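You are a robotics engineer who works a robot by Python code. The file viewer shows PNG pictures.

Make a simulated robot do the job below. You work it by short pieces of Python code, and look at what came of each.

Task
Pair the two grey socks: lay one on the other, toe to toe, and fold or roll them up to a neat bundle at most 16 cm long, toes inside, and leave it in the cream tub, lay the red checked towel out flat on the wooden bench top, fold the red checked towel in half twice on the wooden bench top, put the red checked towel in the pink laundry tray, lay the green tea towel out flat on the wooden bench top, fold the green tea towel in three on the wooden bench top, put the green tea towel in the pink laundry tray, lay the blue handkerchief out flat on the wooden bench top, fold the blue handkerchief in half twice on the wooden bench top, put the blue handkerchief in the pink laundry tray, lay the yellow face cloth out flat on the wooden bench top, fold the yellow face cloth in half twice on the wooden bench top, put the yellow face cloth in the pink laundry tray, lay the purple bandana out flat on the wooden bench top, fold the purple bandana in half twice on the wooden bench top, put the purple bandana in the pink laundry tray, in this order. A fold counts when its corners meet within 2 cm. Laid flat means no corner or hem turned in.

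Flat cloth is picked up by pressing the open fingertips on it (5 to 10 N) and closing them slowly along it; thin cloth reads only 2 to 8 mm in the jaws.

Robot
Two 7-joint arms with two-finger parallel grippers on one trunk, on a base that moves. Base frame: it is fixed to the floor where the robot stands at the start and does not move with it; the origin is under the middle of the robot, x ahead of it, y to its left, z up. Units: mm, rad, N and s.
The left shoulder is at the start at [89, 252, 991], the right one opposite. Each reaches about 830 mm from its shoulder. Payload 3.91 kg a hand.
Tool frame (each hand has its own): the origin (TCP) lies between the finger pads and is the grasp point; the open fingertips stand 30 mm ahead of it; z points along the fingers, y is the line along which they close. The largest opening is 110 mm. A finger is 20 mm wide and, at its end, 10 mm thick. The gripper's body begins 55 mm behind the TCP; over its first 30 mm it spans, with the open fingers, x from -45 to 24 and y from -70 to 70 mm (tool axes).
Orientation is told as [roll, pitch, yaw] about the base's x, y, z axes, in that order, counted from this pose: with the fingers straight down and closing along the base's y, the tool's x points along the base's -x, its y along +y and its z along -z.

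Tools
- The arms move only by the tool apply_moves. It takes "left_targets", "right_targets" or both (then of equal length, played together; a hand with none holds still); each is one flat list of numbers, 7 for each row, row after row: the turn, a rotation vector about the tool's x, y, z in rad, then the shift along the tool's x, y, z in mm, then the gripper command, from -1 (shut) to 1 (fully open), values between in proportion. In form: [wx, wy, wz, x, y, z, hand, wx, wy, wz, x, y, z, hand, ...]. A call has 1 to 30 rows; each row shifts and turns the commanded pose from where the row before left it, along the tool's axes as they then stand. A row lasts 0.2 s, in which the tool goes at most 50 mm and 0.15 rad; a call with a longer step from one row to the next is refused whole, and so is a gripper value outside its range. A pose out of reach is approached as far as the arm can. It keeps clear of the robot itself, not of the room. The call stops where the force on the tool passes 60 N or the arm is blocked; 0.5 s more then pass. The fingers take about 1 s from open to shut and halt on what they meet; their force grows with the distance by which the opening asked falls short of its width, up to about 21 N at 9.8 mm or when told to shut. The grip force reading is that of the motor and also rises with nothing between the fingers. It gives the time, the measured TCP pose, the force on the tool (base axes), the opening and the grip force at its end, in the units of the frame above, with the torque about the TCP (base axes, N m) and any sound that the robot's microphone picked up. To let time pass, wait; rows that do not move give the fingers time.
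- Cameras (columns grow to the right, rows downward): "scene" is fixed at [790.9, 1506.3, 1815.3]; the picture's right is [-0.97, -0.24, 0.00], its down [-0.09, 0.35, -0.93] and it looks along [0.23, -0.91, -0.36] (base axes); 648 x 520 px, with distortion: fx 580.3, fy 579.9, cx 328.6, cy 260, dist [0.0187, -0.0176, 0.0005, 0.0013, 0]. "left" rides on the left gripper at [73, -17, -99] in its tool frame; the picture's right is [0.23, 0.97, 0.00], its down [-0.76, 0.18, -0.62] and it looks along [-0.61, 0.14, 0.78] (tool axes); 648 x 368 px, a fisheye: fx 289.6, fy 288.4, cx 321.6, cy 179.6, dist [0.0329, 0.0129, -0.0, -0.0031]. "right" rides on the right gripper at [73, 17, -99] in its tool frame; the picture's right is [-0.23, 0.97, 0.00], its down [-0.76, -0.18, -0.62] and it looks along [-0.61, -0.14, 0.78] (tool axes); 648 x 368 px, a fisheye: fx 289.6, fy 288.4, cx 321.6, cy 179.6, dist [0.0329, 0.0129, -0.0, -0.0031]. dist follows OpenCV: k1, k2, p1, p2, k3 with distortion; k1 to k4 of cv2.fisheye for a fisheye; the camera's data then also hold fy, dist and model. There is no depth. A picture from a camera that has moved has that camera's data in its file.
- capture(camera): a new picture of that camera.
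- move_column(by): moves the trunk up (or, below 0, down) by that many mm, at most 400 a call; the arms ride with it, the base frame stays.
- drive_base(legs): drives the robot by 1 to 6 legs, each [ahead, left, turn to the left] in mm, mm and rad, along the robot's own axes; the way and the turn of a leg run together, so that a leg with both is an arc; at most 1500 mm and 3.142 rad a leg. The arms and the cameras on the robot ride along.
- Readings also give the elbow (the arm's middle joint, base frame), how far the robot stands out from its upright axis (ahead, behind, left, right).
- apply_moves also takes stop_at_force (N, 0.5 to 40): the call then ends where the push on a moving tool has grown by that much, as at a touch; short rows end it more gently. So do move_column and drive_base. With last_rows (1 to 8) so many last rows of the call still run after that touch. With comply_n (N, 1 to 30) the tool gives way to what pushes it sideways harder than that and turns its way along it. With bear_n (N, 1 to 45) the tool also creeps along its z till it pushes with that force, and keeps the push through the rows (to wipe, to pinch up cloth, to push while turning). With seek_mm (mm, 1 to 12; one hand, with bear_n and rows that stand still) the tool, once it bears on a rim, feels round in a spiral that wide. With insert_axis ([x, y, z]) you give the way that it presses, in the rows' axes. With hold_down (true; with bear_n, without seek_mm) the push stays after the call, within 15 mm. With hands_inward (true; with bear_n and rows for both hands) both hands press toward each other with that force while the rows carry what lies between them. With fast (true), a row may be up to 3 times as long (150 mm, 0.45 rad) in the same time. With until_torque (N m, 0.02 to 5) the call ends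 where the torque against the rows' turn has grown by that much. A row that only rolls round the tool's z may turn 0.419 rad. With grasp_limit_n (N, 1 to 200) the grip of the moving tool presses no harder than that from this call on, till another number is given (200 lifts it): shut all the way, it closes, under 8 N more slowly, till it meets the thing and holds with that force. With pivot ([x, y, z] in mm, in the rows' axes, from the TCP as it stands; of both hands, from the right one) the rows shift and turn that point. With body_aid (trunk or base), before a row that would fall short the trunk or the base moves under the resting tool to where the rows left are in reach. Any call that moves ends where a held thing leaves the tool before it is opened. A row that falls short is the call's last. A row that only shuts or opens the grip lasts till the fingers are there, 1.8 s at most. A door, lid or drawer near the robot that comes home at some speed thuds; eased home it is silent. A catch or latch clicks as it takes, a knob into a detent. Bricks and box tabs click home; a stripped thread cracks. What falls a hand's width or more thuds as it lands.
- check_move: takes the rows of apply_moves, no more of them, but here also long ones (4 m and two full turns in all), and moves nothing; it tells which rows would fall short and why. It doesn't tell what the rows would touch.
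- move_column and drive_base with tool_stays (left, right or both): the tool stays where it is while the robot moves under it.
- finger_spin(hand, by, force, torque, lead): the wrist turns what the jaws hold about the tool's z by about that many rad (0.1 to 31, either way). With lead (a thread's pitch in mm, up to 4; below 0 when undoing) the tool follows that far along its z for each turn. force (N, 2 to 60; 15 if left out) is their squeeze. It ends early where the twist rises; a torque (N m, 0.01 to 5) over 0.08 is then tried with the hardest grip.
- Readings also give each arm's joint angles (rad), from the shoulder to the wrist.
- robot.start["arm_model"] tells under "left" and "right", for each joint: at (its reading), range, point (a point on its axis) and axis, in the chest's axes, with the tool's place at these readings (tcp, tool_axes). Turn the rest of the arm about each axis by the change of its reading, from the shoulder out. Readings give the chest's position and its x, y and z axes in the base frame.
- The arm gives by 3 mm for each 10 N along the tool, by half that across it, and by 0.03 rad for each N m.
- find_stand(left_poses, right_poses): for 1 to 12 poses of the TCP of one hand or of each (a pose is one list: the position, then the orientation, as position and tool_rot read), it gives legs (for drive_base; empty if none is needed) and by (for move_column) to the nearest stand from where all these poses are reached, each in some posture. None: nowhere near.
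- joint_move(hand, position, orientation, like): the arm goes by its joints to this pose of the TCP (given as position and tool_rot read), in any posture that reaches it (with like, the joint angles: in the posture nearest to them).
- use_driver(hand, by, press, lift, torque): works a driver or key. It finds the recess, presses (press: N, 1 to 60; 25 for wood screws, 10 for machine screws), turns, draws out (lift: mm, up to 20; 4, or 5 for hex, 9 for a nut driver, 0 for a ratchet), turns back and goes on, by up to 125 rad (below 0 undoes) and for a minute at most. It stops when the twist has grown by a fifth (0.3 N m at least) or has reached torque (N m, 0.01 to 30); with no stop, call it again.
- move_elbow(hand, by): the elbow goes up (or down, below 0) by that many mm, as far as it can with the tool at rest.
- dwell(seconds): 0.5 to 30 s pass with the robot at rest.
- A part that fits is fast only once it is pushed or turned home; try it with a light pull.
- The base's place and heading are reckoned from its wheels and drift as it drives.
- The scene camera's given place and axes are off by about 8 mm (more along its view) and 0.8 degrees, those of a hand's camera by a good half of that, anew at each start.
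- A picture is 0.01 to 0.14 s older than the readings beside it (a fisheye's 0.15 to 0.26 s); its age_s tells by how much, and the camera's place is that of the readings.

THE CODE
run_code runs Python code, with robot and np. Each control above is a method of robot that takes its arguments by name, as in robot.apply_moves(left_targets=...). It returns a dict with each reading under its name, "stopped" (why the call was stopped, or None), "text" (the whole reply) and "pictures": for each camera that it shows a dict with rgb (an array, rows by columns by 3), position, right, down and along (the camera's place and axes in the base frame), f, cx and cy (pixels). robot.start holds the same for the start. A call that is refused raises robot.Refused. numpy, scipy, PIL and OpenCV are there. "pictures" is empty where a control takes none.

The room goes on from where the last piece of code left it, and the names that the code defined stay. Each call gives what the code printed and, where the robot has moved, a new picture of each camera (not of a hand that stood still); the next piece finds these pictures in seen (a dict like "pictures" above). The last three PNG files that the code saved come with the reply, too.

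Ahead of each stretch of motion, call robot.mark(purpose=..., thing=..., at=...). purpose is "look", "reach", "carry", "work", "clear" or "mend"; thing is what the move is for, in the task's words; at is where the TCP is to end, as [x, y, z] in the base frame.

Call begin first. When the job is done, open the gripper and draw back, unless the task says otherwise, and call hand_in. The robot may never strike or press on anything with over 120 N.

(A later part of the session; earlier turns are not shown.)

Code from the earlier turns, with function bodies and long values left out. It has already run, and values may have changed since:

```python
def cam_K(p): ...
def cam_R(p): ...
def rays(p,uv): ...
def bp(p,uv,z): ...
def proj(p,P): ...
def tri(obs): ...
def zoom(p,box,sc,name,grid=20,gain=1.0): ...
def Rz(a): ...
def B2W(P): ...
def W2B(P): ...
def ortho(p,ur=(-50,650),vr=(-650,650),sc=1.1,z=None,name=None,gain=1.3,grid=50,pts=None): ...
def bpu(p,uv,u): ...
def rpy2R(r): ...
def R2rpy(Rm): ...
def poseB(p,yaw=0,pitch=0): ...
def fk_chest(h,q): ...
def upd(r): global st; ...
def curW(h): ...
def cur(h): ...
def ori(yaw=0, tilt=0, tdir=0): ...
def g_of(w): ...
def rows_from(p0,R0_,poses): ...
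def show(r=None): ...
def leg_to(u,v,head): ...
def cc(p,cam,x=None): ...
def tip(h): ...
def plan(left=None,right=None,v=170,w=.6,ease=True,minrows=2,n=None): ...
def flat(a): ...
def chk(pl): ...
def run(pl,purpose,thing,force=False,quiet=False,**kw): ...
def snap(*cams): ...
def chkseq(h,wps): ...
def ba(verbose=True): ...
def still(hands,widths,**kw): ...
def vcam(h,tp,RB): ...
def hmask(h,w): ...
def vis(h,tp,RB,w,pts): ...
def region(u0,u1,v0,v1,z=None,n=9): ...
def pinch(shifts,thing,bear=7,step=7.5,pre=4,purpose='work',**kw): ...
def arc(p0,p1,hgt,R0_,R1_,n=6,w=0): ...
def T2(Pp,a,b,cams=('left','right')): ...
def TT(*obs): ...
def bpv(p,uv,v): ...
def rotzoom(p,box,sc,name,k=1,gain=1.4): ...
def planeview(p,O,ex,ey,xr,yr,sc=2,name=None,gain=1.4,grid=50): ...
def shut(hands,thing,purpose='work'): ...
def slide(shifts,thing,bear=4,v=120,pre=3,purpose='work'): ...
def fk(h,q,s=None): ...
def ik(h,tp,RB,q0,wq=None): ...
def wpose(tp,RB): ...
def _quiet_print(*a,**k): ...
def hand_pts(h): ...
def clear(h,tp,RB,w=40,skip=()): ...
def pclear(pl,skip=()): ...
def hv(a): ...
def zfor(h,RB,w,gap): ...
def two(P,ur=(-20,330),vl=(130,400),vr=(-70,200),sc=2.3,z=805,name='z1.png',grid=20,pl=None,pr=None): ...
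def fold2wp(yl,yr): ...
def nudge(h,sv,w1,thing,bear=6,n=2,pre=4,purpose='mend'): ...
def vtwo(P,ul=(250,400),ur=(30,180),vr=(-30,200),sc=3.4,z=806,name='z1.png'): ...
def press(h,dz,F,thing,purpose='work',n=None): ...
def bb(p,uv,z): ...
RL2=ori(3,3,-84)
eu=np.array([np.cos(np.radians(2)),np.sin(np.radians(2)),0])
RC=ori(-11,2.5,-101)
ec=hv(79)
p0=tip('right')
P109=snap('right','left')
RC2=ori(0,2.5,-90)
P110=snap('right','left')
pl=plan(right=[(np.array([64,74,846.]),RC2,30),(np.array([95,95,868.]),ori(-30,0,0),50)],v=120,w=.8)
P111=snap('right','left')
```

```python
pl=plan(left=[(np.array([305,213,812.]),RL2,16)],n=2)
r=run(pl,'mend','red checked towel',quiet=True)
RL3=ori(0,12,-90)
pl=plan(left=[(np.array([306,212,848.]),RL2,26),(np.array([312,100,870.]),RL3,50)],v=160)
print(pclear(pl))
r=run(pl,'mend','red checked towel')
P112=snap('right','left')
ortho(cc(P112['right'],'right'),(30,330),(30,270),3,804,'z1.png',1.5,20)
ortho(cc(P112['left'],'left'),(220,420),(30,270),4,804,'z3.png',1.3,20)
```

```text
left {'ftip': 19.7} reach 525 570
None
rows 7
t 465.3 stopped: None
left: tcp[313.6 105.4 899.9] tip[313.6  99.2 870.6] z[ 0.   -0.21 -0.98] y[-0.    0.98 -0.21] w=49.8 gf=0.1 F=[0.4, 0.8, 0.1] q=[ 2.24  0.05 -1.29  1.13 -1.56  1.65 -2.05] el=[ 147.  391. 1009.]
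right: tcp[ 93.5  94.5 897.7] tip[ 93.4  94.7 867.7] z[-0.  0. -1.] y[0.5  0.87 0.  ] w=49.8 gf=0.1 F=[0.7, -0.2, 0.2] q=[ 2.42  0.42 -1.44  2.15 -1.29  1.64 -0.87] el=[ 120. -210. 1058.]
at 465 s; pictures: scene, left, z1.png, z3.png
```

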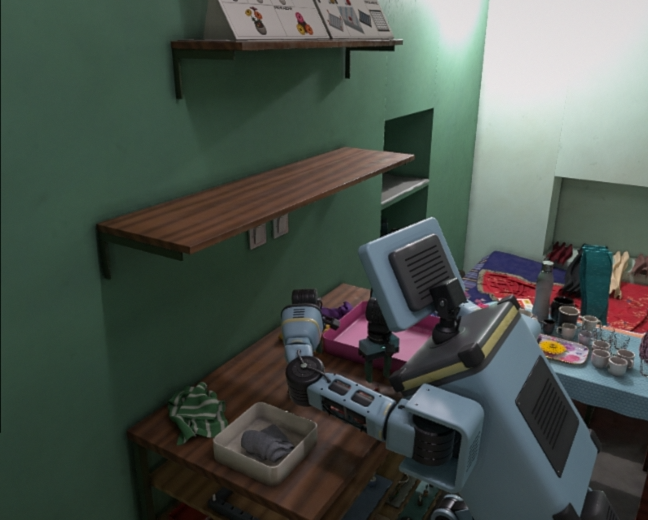

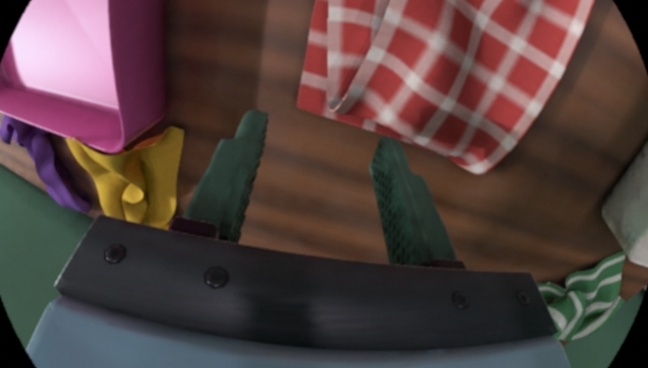

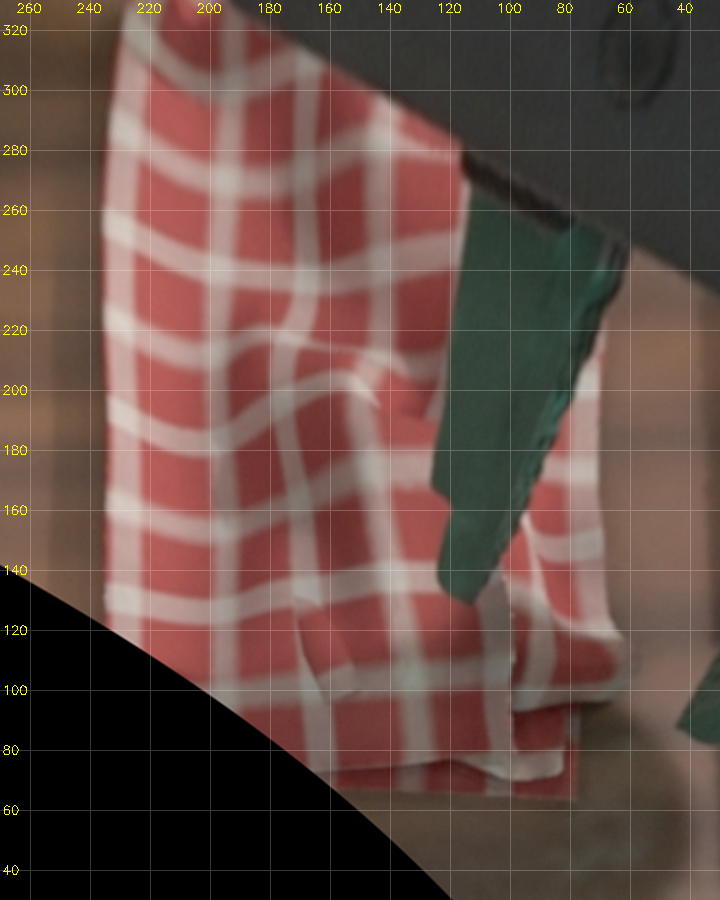

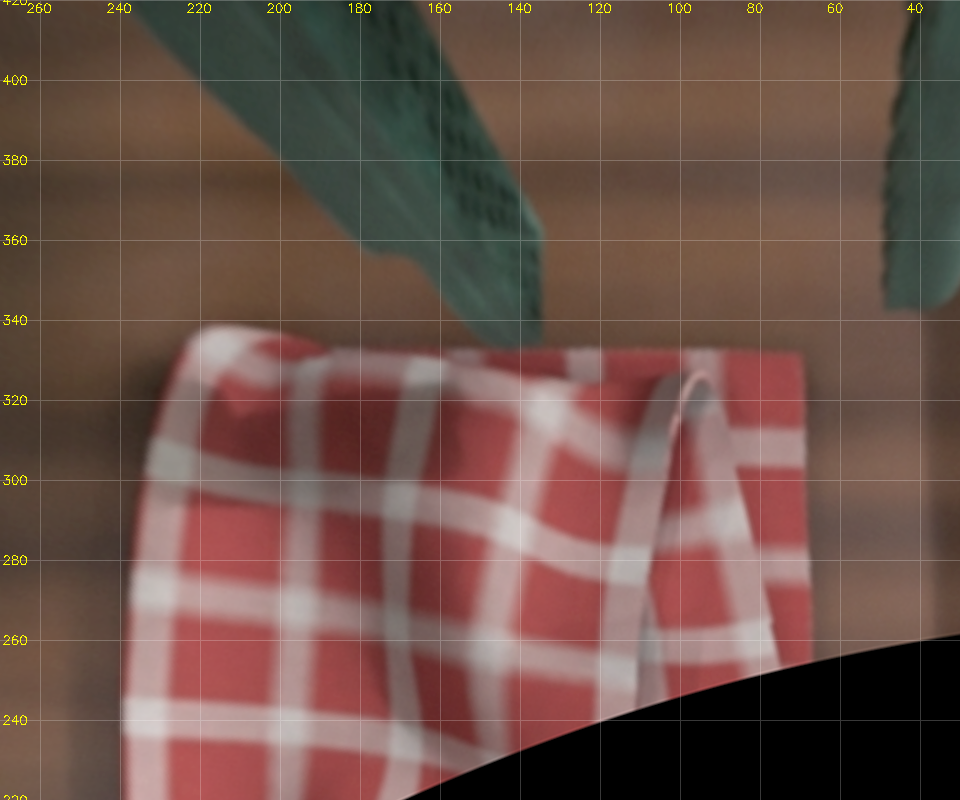

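```python
RL4=ori(0,6,-90); RB=ori(-88,0,0)
pl=plan(left=[(np.array([312,104,850.]),RL4,44),(np.array([311,104,832.]),RL4,44)],
        right=[(np.array([110,66,850.]),ori(-75,0,0),42),(np.array([112,61,832.]),RB,42)],v=120,w=.9)
print(pclear(pl)); print(chk(pl))
pl2=plan(left=[(np.array([311,104,808.]),RL4,44),(np.array([311,126,803.]),RL4,0)]);print(chk(pl2))
r=run(pl,'mend','red checked towel')
P113=snap('right','left')
ortho(cc(P113['right'],'right'),(40,240),(30,170),4,804,'z1.png',1.5,20)
ortho(cc(P113['left'],'left'),(240,380),(30,230),4,804,'z3.png',1.3,20)
```

```text
left {'ftip': 27.7} reach 572 575
right {'ftip': 31.0} reach 348 357
None
every row is in reach
every row is in reach
rows 9
t 467.6 stopped: None
left: tcp[309.7 106.9 861.3] tip[309.7 103.9 831.5] z[ 0.   -0.1  -0.99] y[-0.    0.99 -0.1 ] w=44.4 gf=0.0 F=[-0.6, 0.4, -0.1] q=[ 2.21  0.03 -1.37  1.13 -1.61  1.66 -2.04] el=[149. 383. 995.]
right: tcp[112.   61.6 863. ] tip[112.1  61.6 833. ] z[ 0. -0. -1.] y[1.   0.03 0.  ] w=42.5 gf=0.1 F=[-0.5, 0.1, -0.1] q=[ 2.43  0.54 -1.58  2.19 -1.35  1.54  0.04] el=[ 106. -250. 1057.]
at 468 s; pictures: scene, right, left, z1.png, z3.png
```

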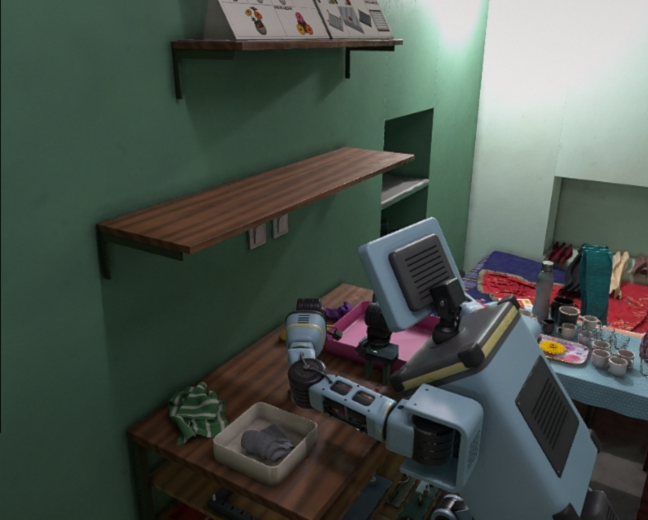

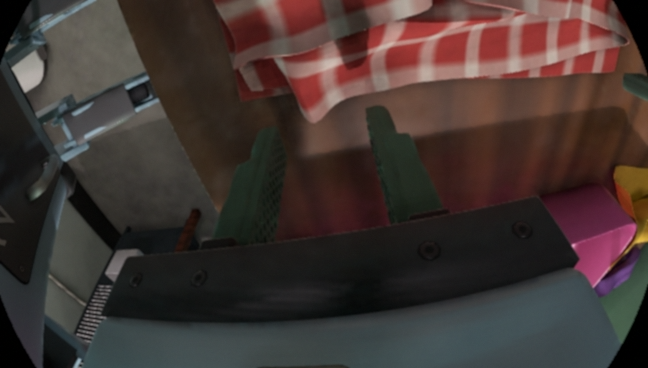

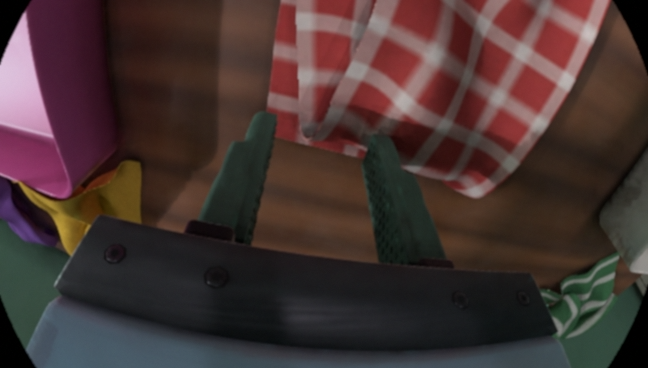

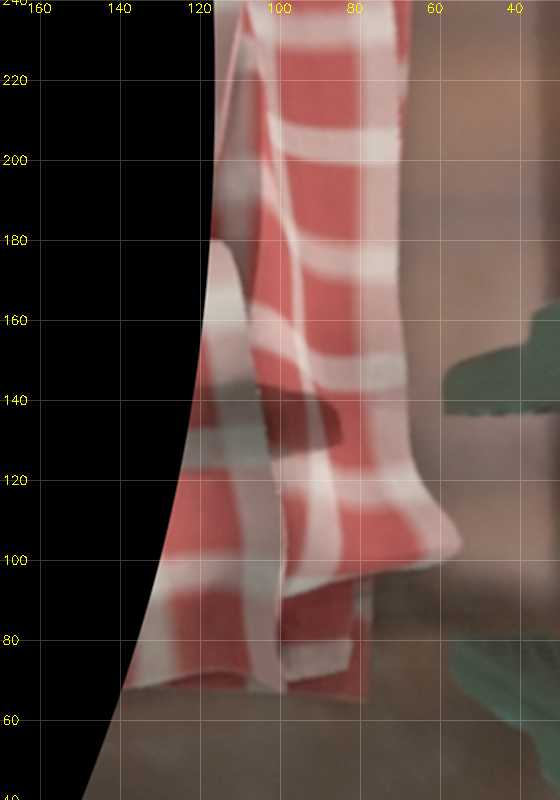

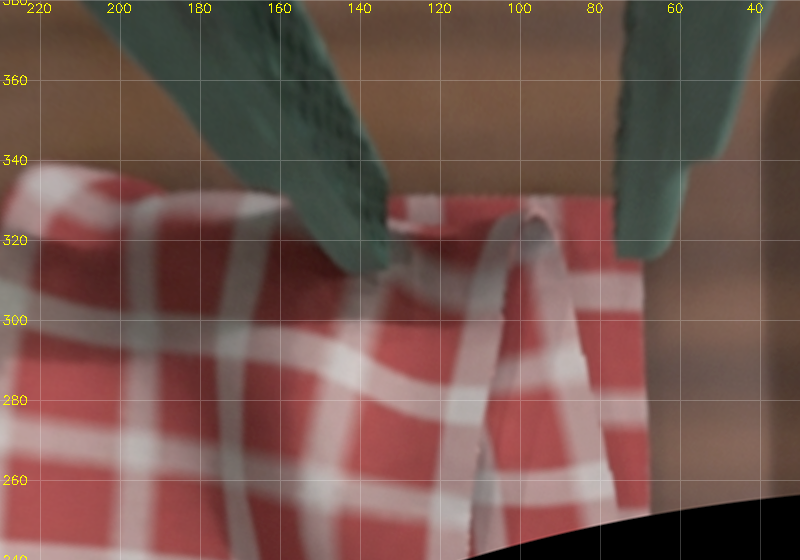

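```python
pl=plan(left=[(np.array([311,106,810.]),RL4,44)],right=[(np.array([111,63.5,806.]),RB,42)],v=90)
r=run(pl,'mend','red checked towel',quiet=True)
pinch({'left':np.array([0,22,-2.]),'right':eu*21},'red checked towel',bear=4,purpose='mend')
a=tip('left');b=tip('right')
pl=plan(left=[(a+[0,0,35],RL4,0)],right=[(b+[-8,12,35],RB,0)],v=70)
r=run(pl,'mend','red checked towel')
P114=snap('right','left')
ortho(cc(P114['right'],'right'),(40,240),(30,170),4,804,'z1.png',1.5,20)
ortho(cc(P114['left'],'left'),(240,380),(30,260),4,804,'z3.png',1.3,20)
```

```text
t 471.4 stopped: None
left: tcp[311.9 129.3 833.8] tip[311.8 126.1 804. ] z[-0.   -0.1  -0.99] y[ 0.    0.99 -0.1 ] w=2.1 gf=17.0 F=[-0.7, -1.5, 5.2] q=[ 2.16  0.1  -1.39  1.2  -1.63  1.63 -2.05] el=[148. 409. 979.]
right: tcp[132.7  64.5 833.3] tip[132.7  64.3 803.3] z[ 0. -0. -1.] y[ 1.    0.04 -0.  ] w=2.4 gf=16.8 F=[-1.1, -0.6, 3.0] q=[ 2.37  0.52 -1.63  2.13 -1.44  1.52 -0.  ] el=[ 114. -242. 1034.]
rows 5
t 472.8 stopped: None
left: tcp[311.8 131.1 867.9] tip[311.8 128.1 838.1] z[-0.   -0.1  -0.99] y[ 0.    0.99 -0.1 ] w=1.9 gf=15.9 F=[-0.2, -0.3, -0.1] q=[ 2.22  0.09 -1.36  1.18 -1.6   1.68 -2.05] el=[146. 403. 999.]
right: tcp[124.3  76.3 866.4] tip[124.2  76.5 836.4] z[-0.  0. -1.] y[ 1.    0.04 -0.  ] w=2.4 gf=16.5 F=[-0.8, -0.2, 0.6] q=[ 2.42  0.49 -1.56  2.12 -1.35  1.56  0.02] el=[ 118. -233. 1049.]
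at 473 s; pictures: scene, right, left, z1.png, z3.png
```

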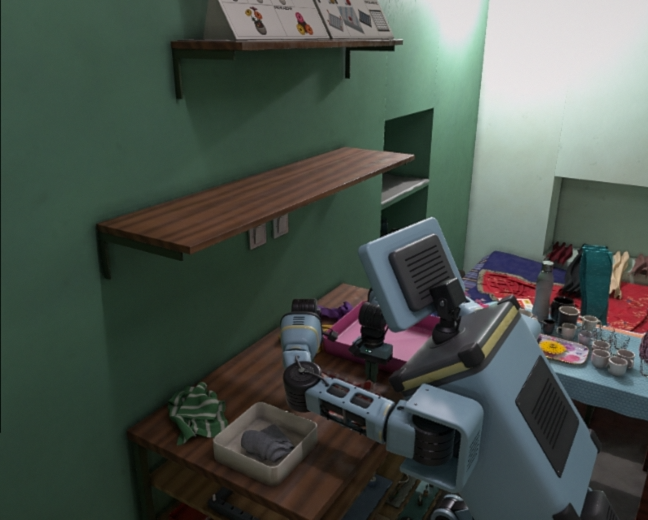

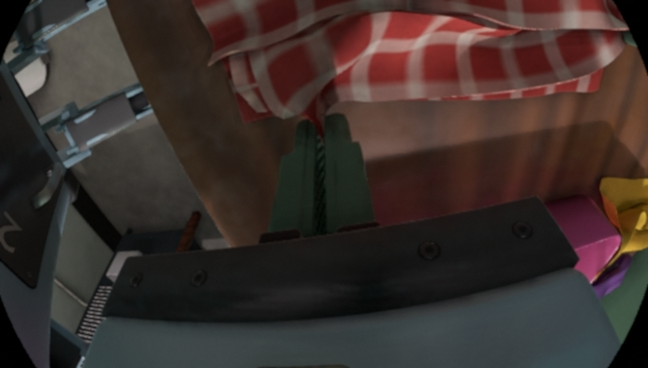

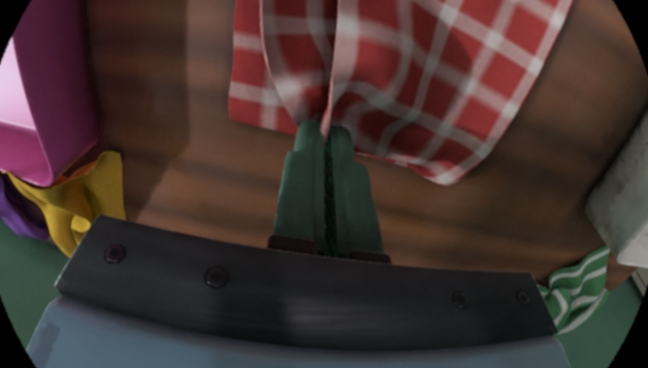

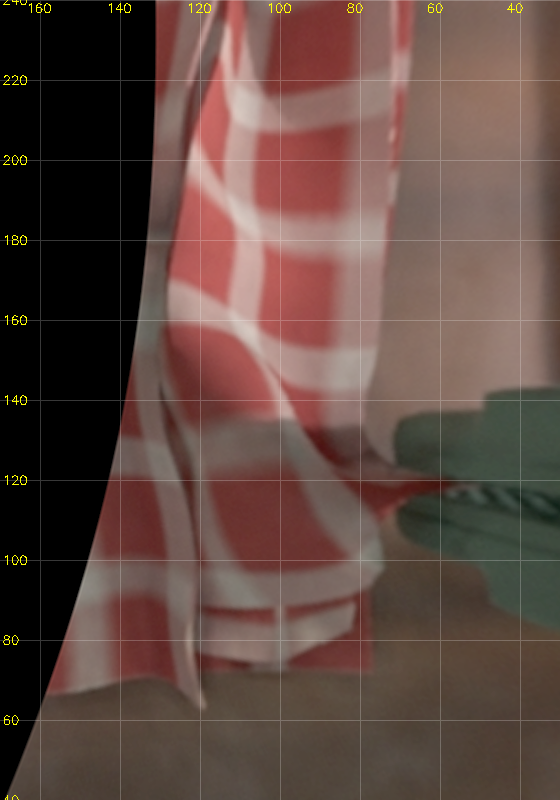

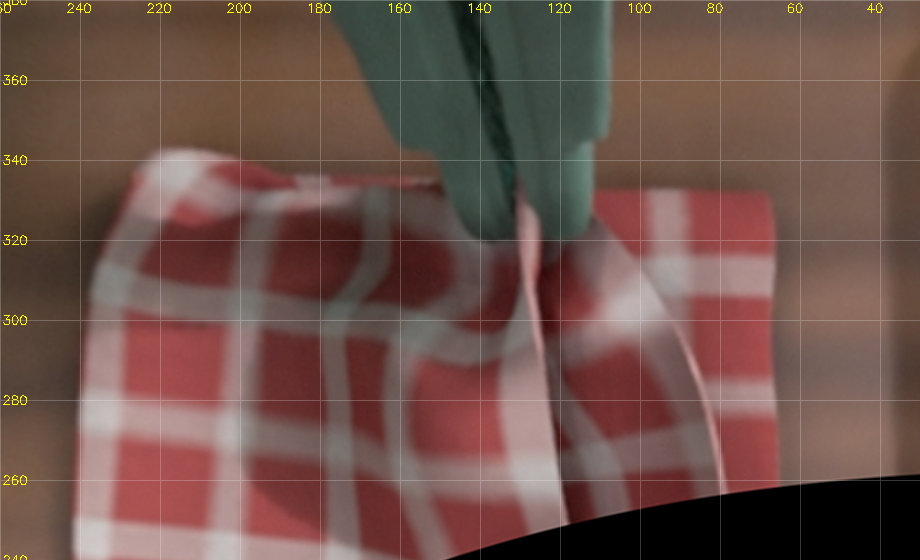

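```python
RL5=ori(0,12,-90)
pl=plan(left=[(np.array([308,118,868.]),ori(0,8,-90),0),(np.array([306,74,826.]),RL5,0)],right=[(np.array([112,100,850.]),RB,0),(np.array([102,82,822.]),RB,0)],v=70)
r=run(pl,'mend','red checked towel')
P115=snap('right','left')
ortho(cc(P115['right'],'right'),(40,240),(30,170),4,804,'z1.png',1.5,20)
ortho(cc(P115['left'],'left'),(240,380),(30,260),4,804,'z3.png',1.3,20)
```

```text
rows 9
t 475.2 stopped: None
left: tcp[307.8  79.6 854.6] tip[307.8  73.2 825.3] z[-0.   -0.22 -0.98] y[-0.    0.98 -0.22] w=1.9 gf=15.9 F=[-0.8, 0.2, -0.6] q=[ 2.16  0.01 -1.34  1.13 -1.61  1.57 -2.03] el=[142. 377. 985.]
right: tcp[101.3  81.8 851.3] tip[101.3  81.8 821.3] z[ 0.  0. -1.] y[1.   0.03 0.  ] w=2.4 gf=17.0 F=[-0.5, -0.3, -0.3] q=[ 2.4   0.47 -1.59  2.19 -1.39  1.52  0.12] el=[ 118. -225. 1047.]
at 475 s; pictures: scene, right, left, z1.png, z3.png
```

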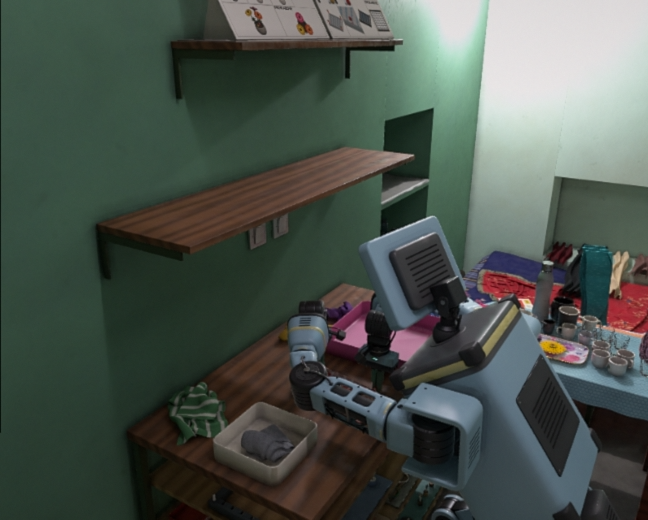

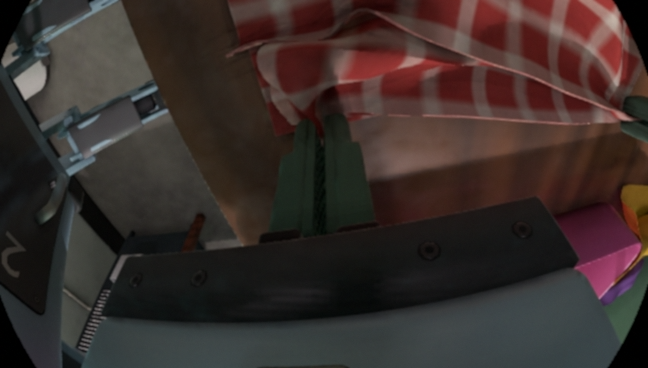

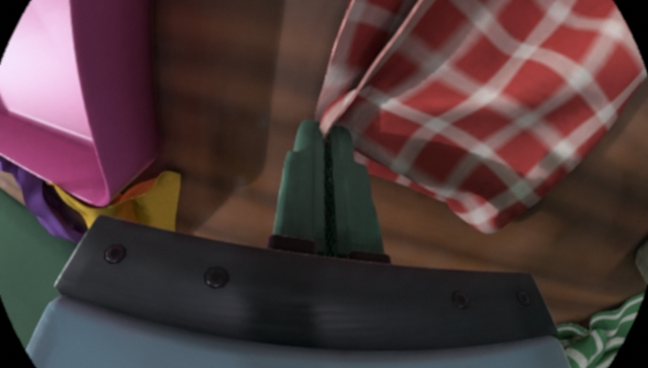

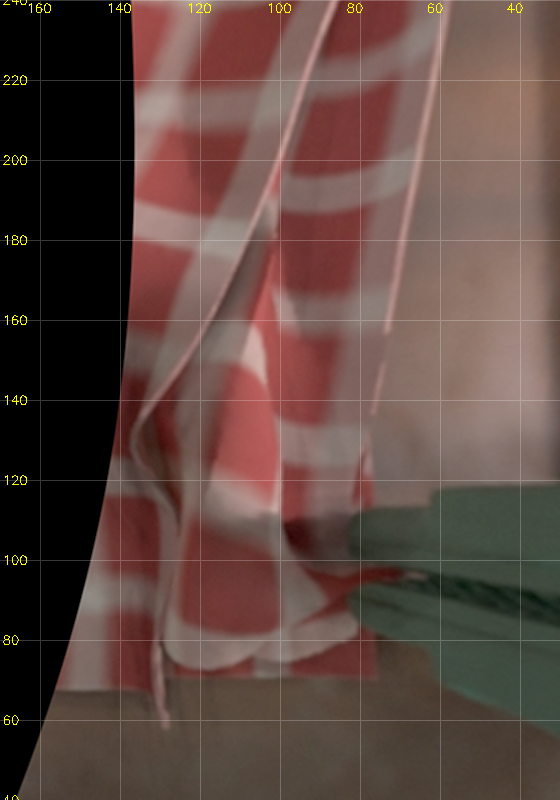

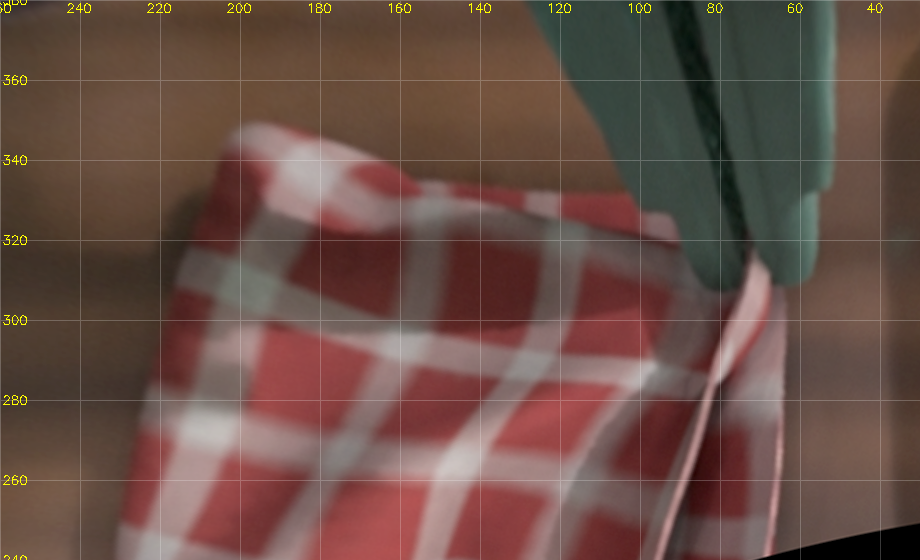

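```python
pl=plan(right=[(np.array([102,81,807.]),RB,0),(np.array([88,81,807.]),RB,28)],left=[(np.array([310,78,812.]),RL5,0),(None,)],v=60)
r=run(pl,'mend','red checked towel',quiet=True)
RC=ori(0,2.5,-90)
pl=plan(right=[(np.array([88,78,850.]),ori(-82,0,0),30),(np.array([72,125,862.]),RC,44)],v=120,w=.9)
r=run(pl,'mend','red checked towel')
P116=snap('right','left')
ortho(cc(P116['right'],'right'),(30,200),(30,270),4,804,'z1.png',1.5,20)
zoom(P116['right'],(200,0,460,200),3.6,'z2.png',gain=1.5)
ortho(cc(P116['left'],'left'),(240,380),(30,260),4,804,'z3.png',1.3,20)
```

```text
rows 14
t 479.9 stopped: None
left: tcp[308.6  82.9 844.7] tip[308.8  76.8 815.3] z[ 0.01 -0.2  -0.98] y[ 0.    0.98 -0.2 ] w=1.9 gf=15.9 F=[-0.1, -0.6, 5.1] q=[ 2.15  0.02 -1.35  1.13 -1.62  1.56 -2.04] el=[142. 378. 982.]
right: tcp[ 72.4 125.4 891.6] tip[ 72.2 124.1 861.6] z[-0.   -0.04 -1.  ] y[-0.    1.   -0.04] w=43.7 gf=0.2 F=[0.5, 0.5, 0.1] q=[ 2.36  0.28 -1.42  2.13 -1.32  1.7  -1.27] el=[ 132. -168. 1048.]
at 480 s; pictures: scene, right, left, z1.png, z2.png, z3.png
```

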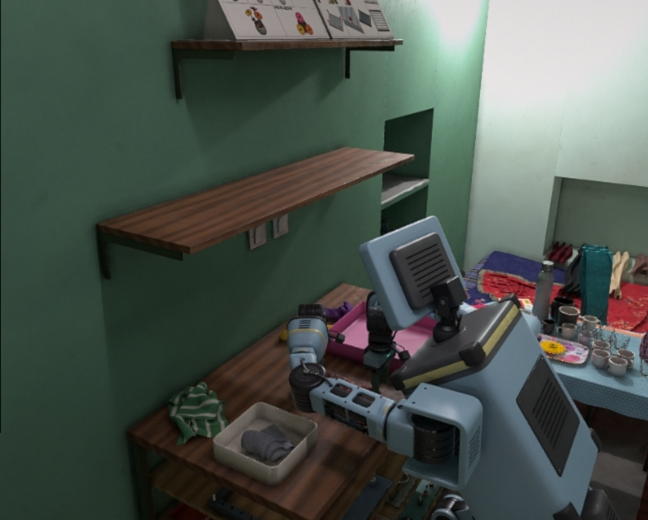

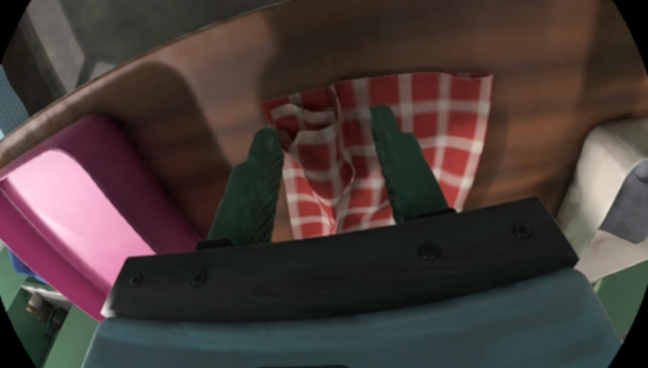

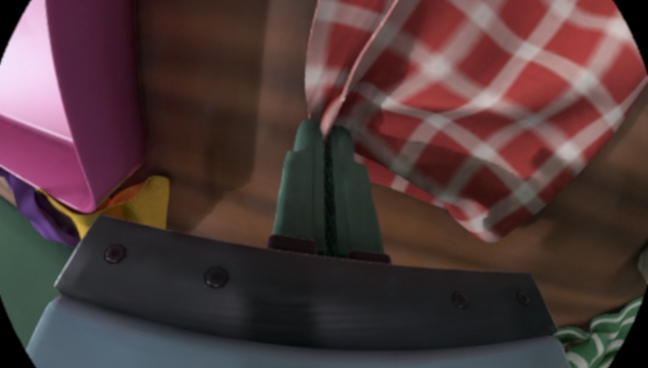

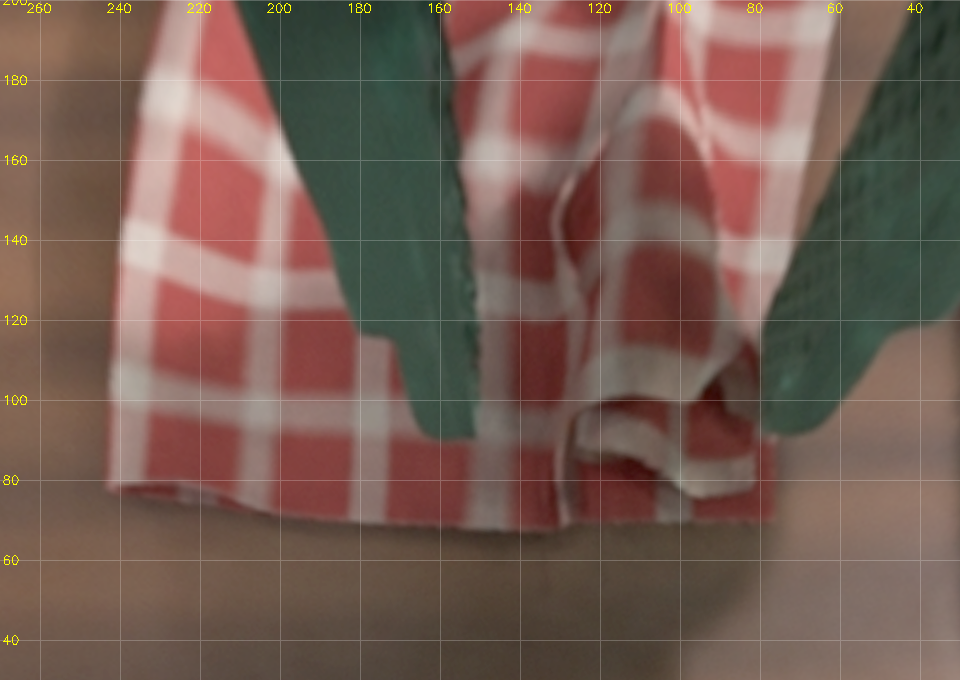

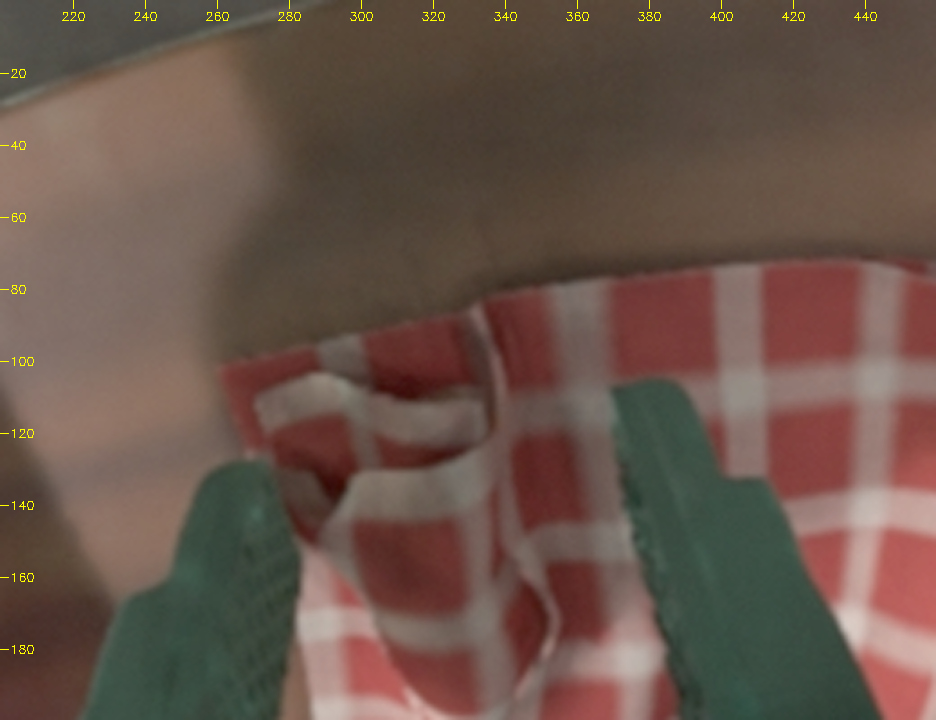

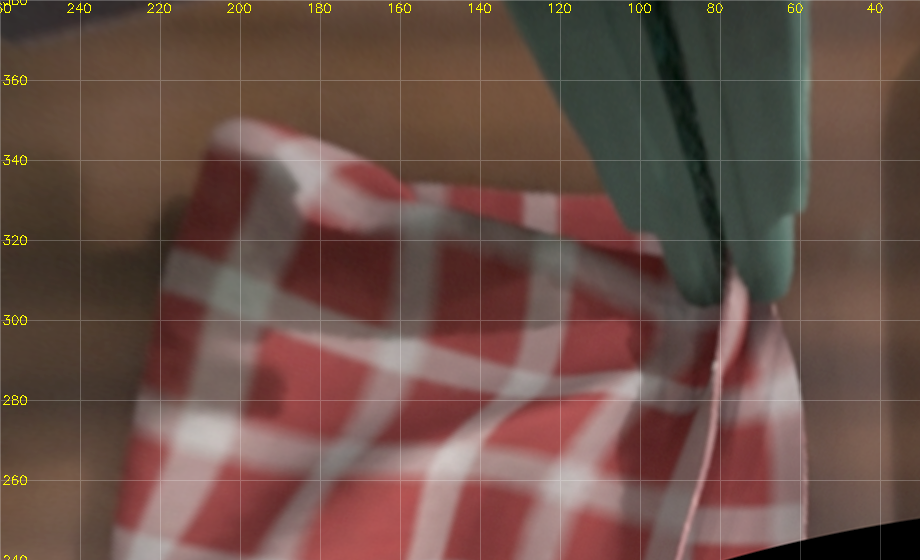

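```python
RC=ori(0,0,0)
pl=plan(right=[(np.array([69,132,830.]),RC,32),(np.array([69,132,808.]),RC,32)],v=90)
r=run(pl,'mend','red checked towel',quiet=True)
shut(['right'],'red checked towel','mend')
pl=plan(right=[(np.array([72,122,836.]),RC,0),(np.array([74,84,824.]),RC,0)],v=60)
r=run(pl,'mend','red checked towel')
P117=snap('right','left')
ortho(cc(P117['right'],'right'),(30,200),(30,270),4,804,'z1.png',1.5,20)
zoom(P117['right'],(200,0,460,200),3.6,'z2.png',gain=1.5)
ortho(cc(P117['left'],'left'),(240,380),(30,260),4,804,'z3.png',1.3,20)
```

```text
t 482.1 stopped: None
left: tcp[308.7  82.9 844.7] tip[308.9  76.8 815.3] z[ 0.01 -0.2  -0.98] y[ 0.    0.98 -0.2 ] w=1.9 gf=15.9 F=[-1.1, -0.4, 5.2] q=[ 2.15  0.02 -1.35  1.13 -1.62  1.56 -2.04] el=[142. 378. 982.]
right: tcp[ 68.6 132.4 836.9] tip[ 68.8 132.3 806.9] z[ 0.01 -0.   -1.  ] y[-0.  1. -0.] w=2.0 gf=21.0 F=[0.0, 0.0, 0.3] q=[ 2.26  0.29 -1.5   2.18 -1.48  1.61 -1.24] el=[ 139. -166. 1013.]
rows 8
t 484.1 stopped: None
left: tcp[308.7  83.  844.7] tip[308.9  76.9 815.3] z[ 0.01 -0.2  -0.98] y[ 0.    0.98 -0.2 ] w=1.9 gf=16.3 F=[-0.5, -0.3, 4.2] q=[ 2.15  0.02 -1.35  1.13 -1.62  1.56 -2.04] el=[142. 378. 982.]
right: tcp[ 74.4  85.2 855.5] tip[ 74.3  85.3 825.5] z[-0.01  0.   -1.  ] y[-0.  1.  0.] w=2.0 gf=21.2 F=[-0.1, 0.2, 0.0] q=[ 2.28  0.45 -1.46  2.26 -1.42  1.64 -1.32] el=[ 126. -218. 1019.]
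at 484 s; pictures: scene, right, z1.png, z2.png, z3.png
```

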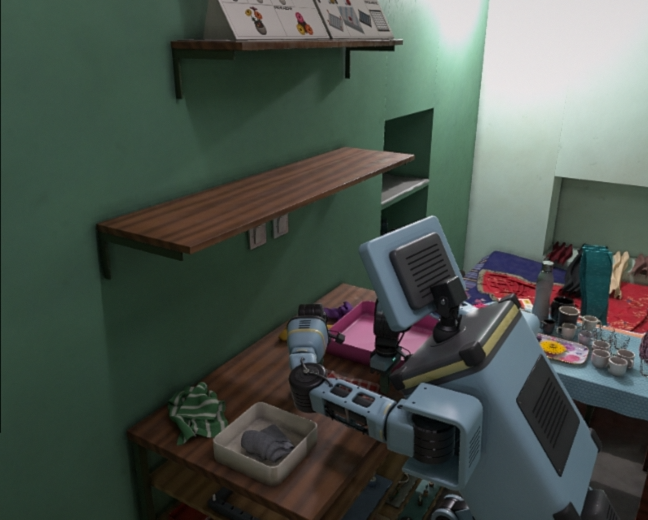

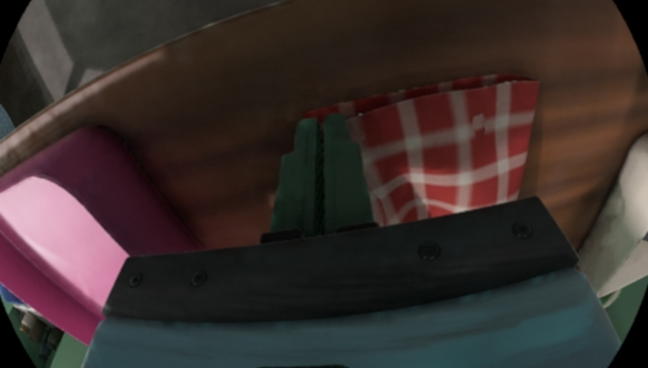

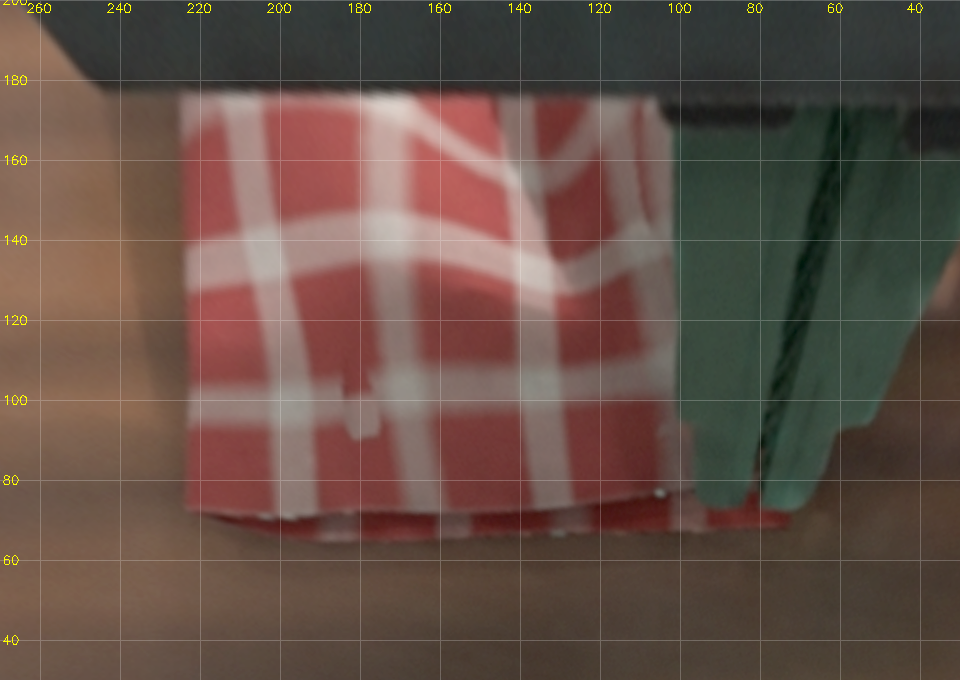

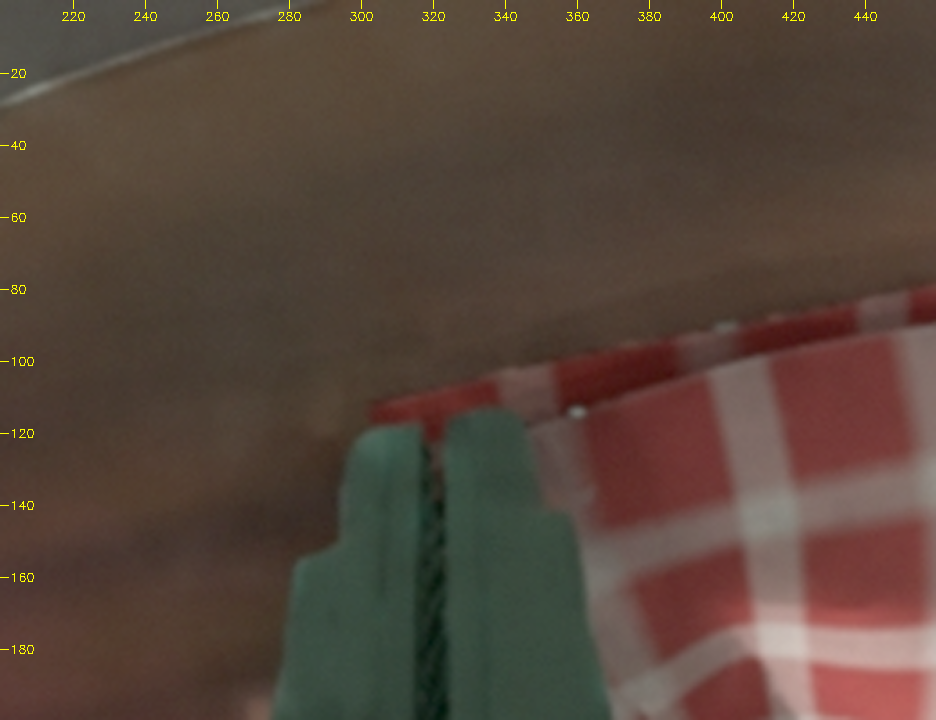

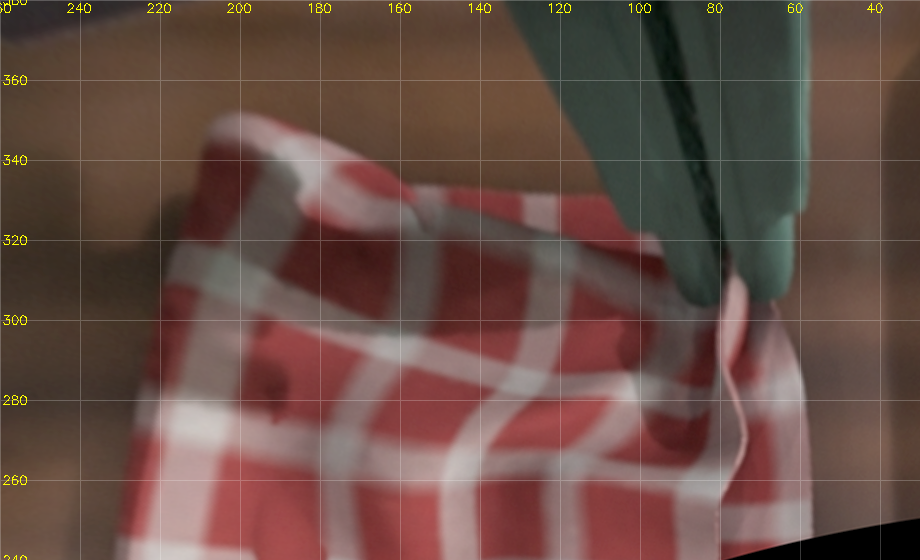

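```python
RD=ori(0,14,90); RV=ori(0,0,0)
pl=plan(right=[(np.array([73,83,814.]),ori(0,8,90),0),(np.array([73,83,809.]),RD,0)],left=[(np.array([309,77,817.]),RL5,0),(np.array([309,66,818.]),RL5,24)],v=50)
print(pclear(pl))
r=run(pl,'mend','red checked towel')
pl=plan(left=[(np.array([308,66,856.]),RL5,26),(np.array([200,190,880.]),ori(0,4,-90),10),(np.array([90,213,845.]),RV,0)],v=170)
print(pclear(pl))
r=run(pl,'mend','red checked towel')
P118=snap('right','left')
ortho(cc(P118['right'],'right'),(30,200),(30,270),4,804,'z1.png',1.5,20)
ortho(cc(P118['left'],'left'),(30,230),(30,270),4,804,'z3.png',1.5,20)
```

```text
left {'ftip': 12.4} reach 571 577
right {'ftip': 5.6, 'trayN': 44, 'trayL': 42} reach 295 322
None
rows 4
t 485.3 stopped: None
left: tcp[308.5  72.3 844.9] tip[308.5  66.1 815.6] z[-0.   -0.21 -0.98] y[ 0.    0.98 -0.21] w=24.3 gf=0.1 F=[0.0, 0.1, 0.7] q=[ 2.15 -0.01 -1.35  1.1  -1.62  1.56 -2.04] el=[144. 368. 986.]
right: tcp[ 73.7  73.5 836.9] tip[ 73.8  80.8 807.8] z[ 0.    0.24 -0.97] y[-0.    0.97  0.24] w=2.0 gf=20.7 F=[-1.0, 0.7, 0.1] q=[ 2.15  0.64 -1.41  2.38 -1.55  1.45 -1.39] el=[  99. -274.  980.]
left {'ftip': 20.4} reach 344 580
None
rows 12
t 488.2 stopped: None
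left: tcp[ 90.7 212.6 876.5] tip[ 90.8 212.5 846.5] z[ 0. -0. -1.] y[-0.  1. -0.] w=0.0 gf=15.5 F=[-0.4, -0.5, -0.1] q=[ 2.27  0.44 -1.37  2.2  -1.38  1.72 -1.36] el=[ 124.  515. 1011.]
right: tcp[ 73.7  73.7 837. ] tip[ 73.8  81.  807.9] z[ 0.    0.24 -0.97] y[-0.    0.97  0.24] w=2.0 gf=21.5 F=[0.9, -0.7, 0.6] q=[ 2.18  0.64 -1.41  2.39 -1.53  1.45 -1.39] el=[  99. -276.  984.]
at 488 s; pictures: scene, right, left, z1.png, z3.png
```

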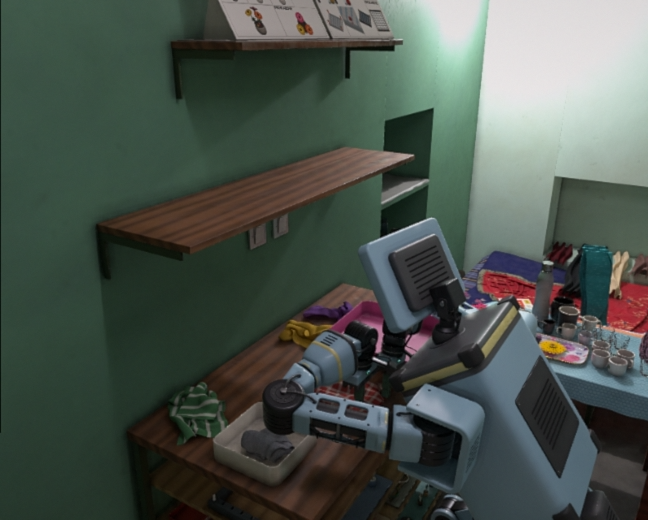

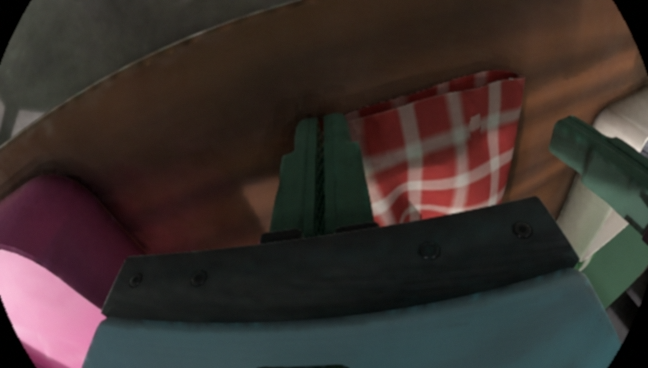

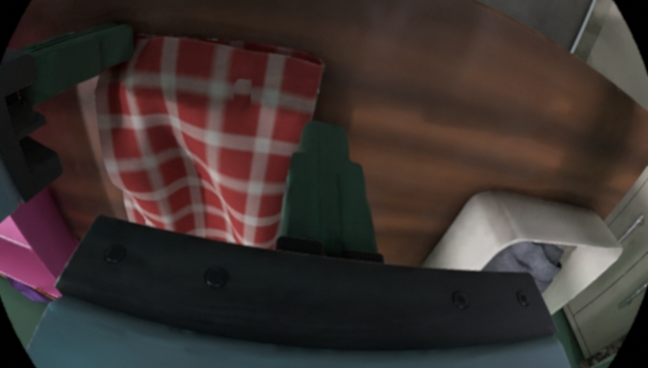

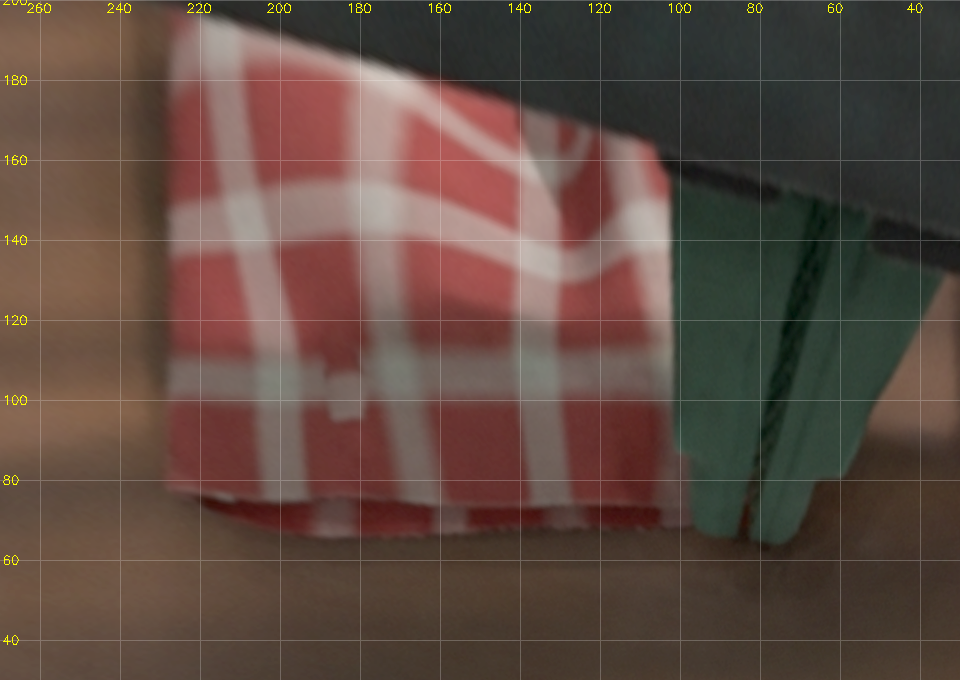

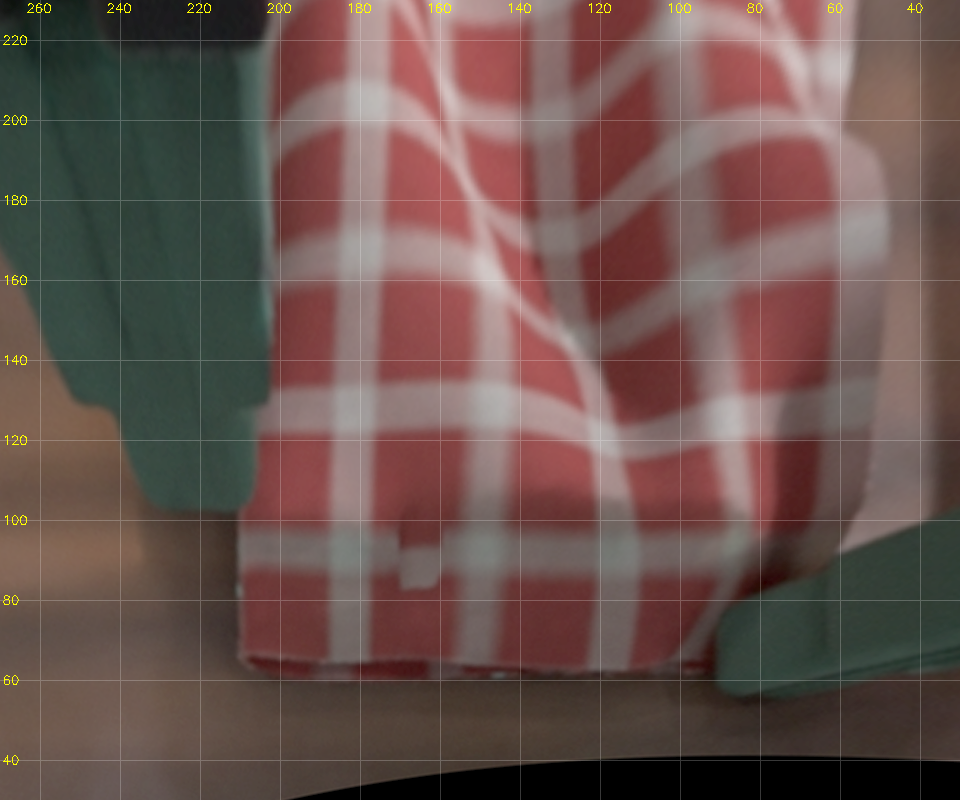

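```python
press('right',5,2.5,'red checked towel','mend')
pl=plan(left=[(np.array([78,195,826.]),RV,10),(np.array([76,195,808.]),RV,10)],v=90)
r=run(pl,'mend','red checked towel',quiet=True)
slide({'left':np.array([135,2,0.])},'red checked towel',bear=2.5,v=80,purpose='mend')
P119=snap('right','left')
ortho(cc(P119['right'],'right'),(30,200),(30,270),4,804,'z1.png',1.5,20)
ortho(cc(P119['left'],'left'),(150,350),(30,270),4,804,'z3.png',1.5,20)
```

```text
t 489.3 stopped: stopped in row 2 (right hand): the force on the tool changed by as much as was asked; the commanded pose now lies on the row's line, as far along as the tool got
left: tcp[ 91.1 212.7 876.5] tip[ 91.1 212.6 846.5] z[-0. -0. -1.] y[-0.  1. -0.] w=0.0 gf=15.1 F=[0.3, 0.9, 0.6] q=[ 2.27  0.44 -1.37  2.2  -1.38  1.72 -1.36] el=[ 124.  515. 1011.]
right: tcp[ 73.4  76.4 835.5] tip[ 73.5  83.7 806.4] z[ 0.    0.24 -0.97] y[-0.    0.97  0.24] w=2.0 gf=21.2 F=[0.5, 0.5, 1.1] q=[ 2.17  0.64 -1.41  2.39 -1.54  1.45 -1.39] el=[ 101. -277.  982.]
t 493.6 stopped: None
left: tcp[210.7 197.4 831. ] tip[210.6 197.3 801. ] z[-0. -0. -1.] y[-0.  1. -0.] w=10.3 gf=0.7 F=[-0.8, 0.2, 0.5] q=[ 2.18  0.37 -1.45  1.78 -1.56  1.69 -1.73] el=[134. 492. 984.]
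right: tcp[ 73.3  76.6 835.6] tip[ 73.4  83.9 806.5] z[ 0.    0.24 -0.97] y[-0.    0.97  0.24] w=2.0 gf=20.5 F=[0.3, 0.5, 0.9] q=[ 2.17  0.64 -1.41  2.39 -1.54  1.45 -1.39] el=[ 101. -277.  982.]
at 494 s; pictures: scene, left, z1.png, z3.png
```

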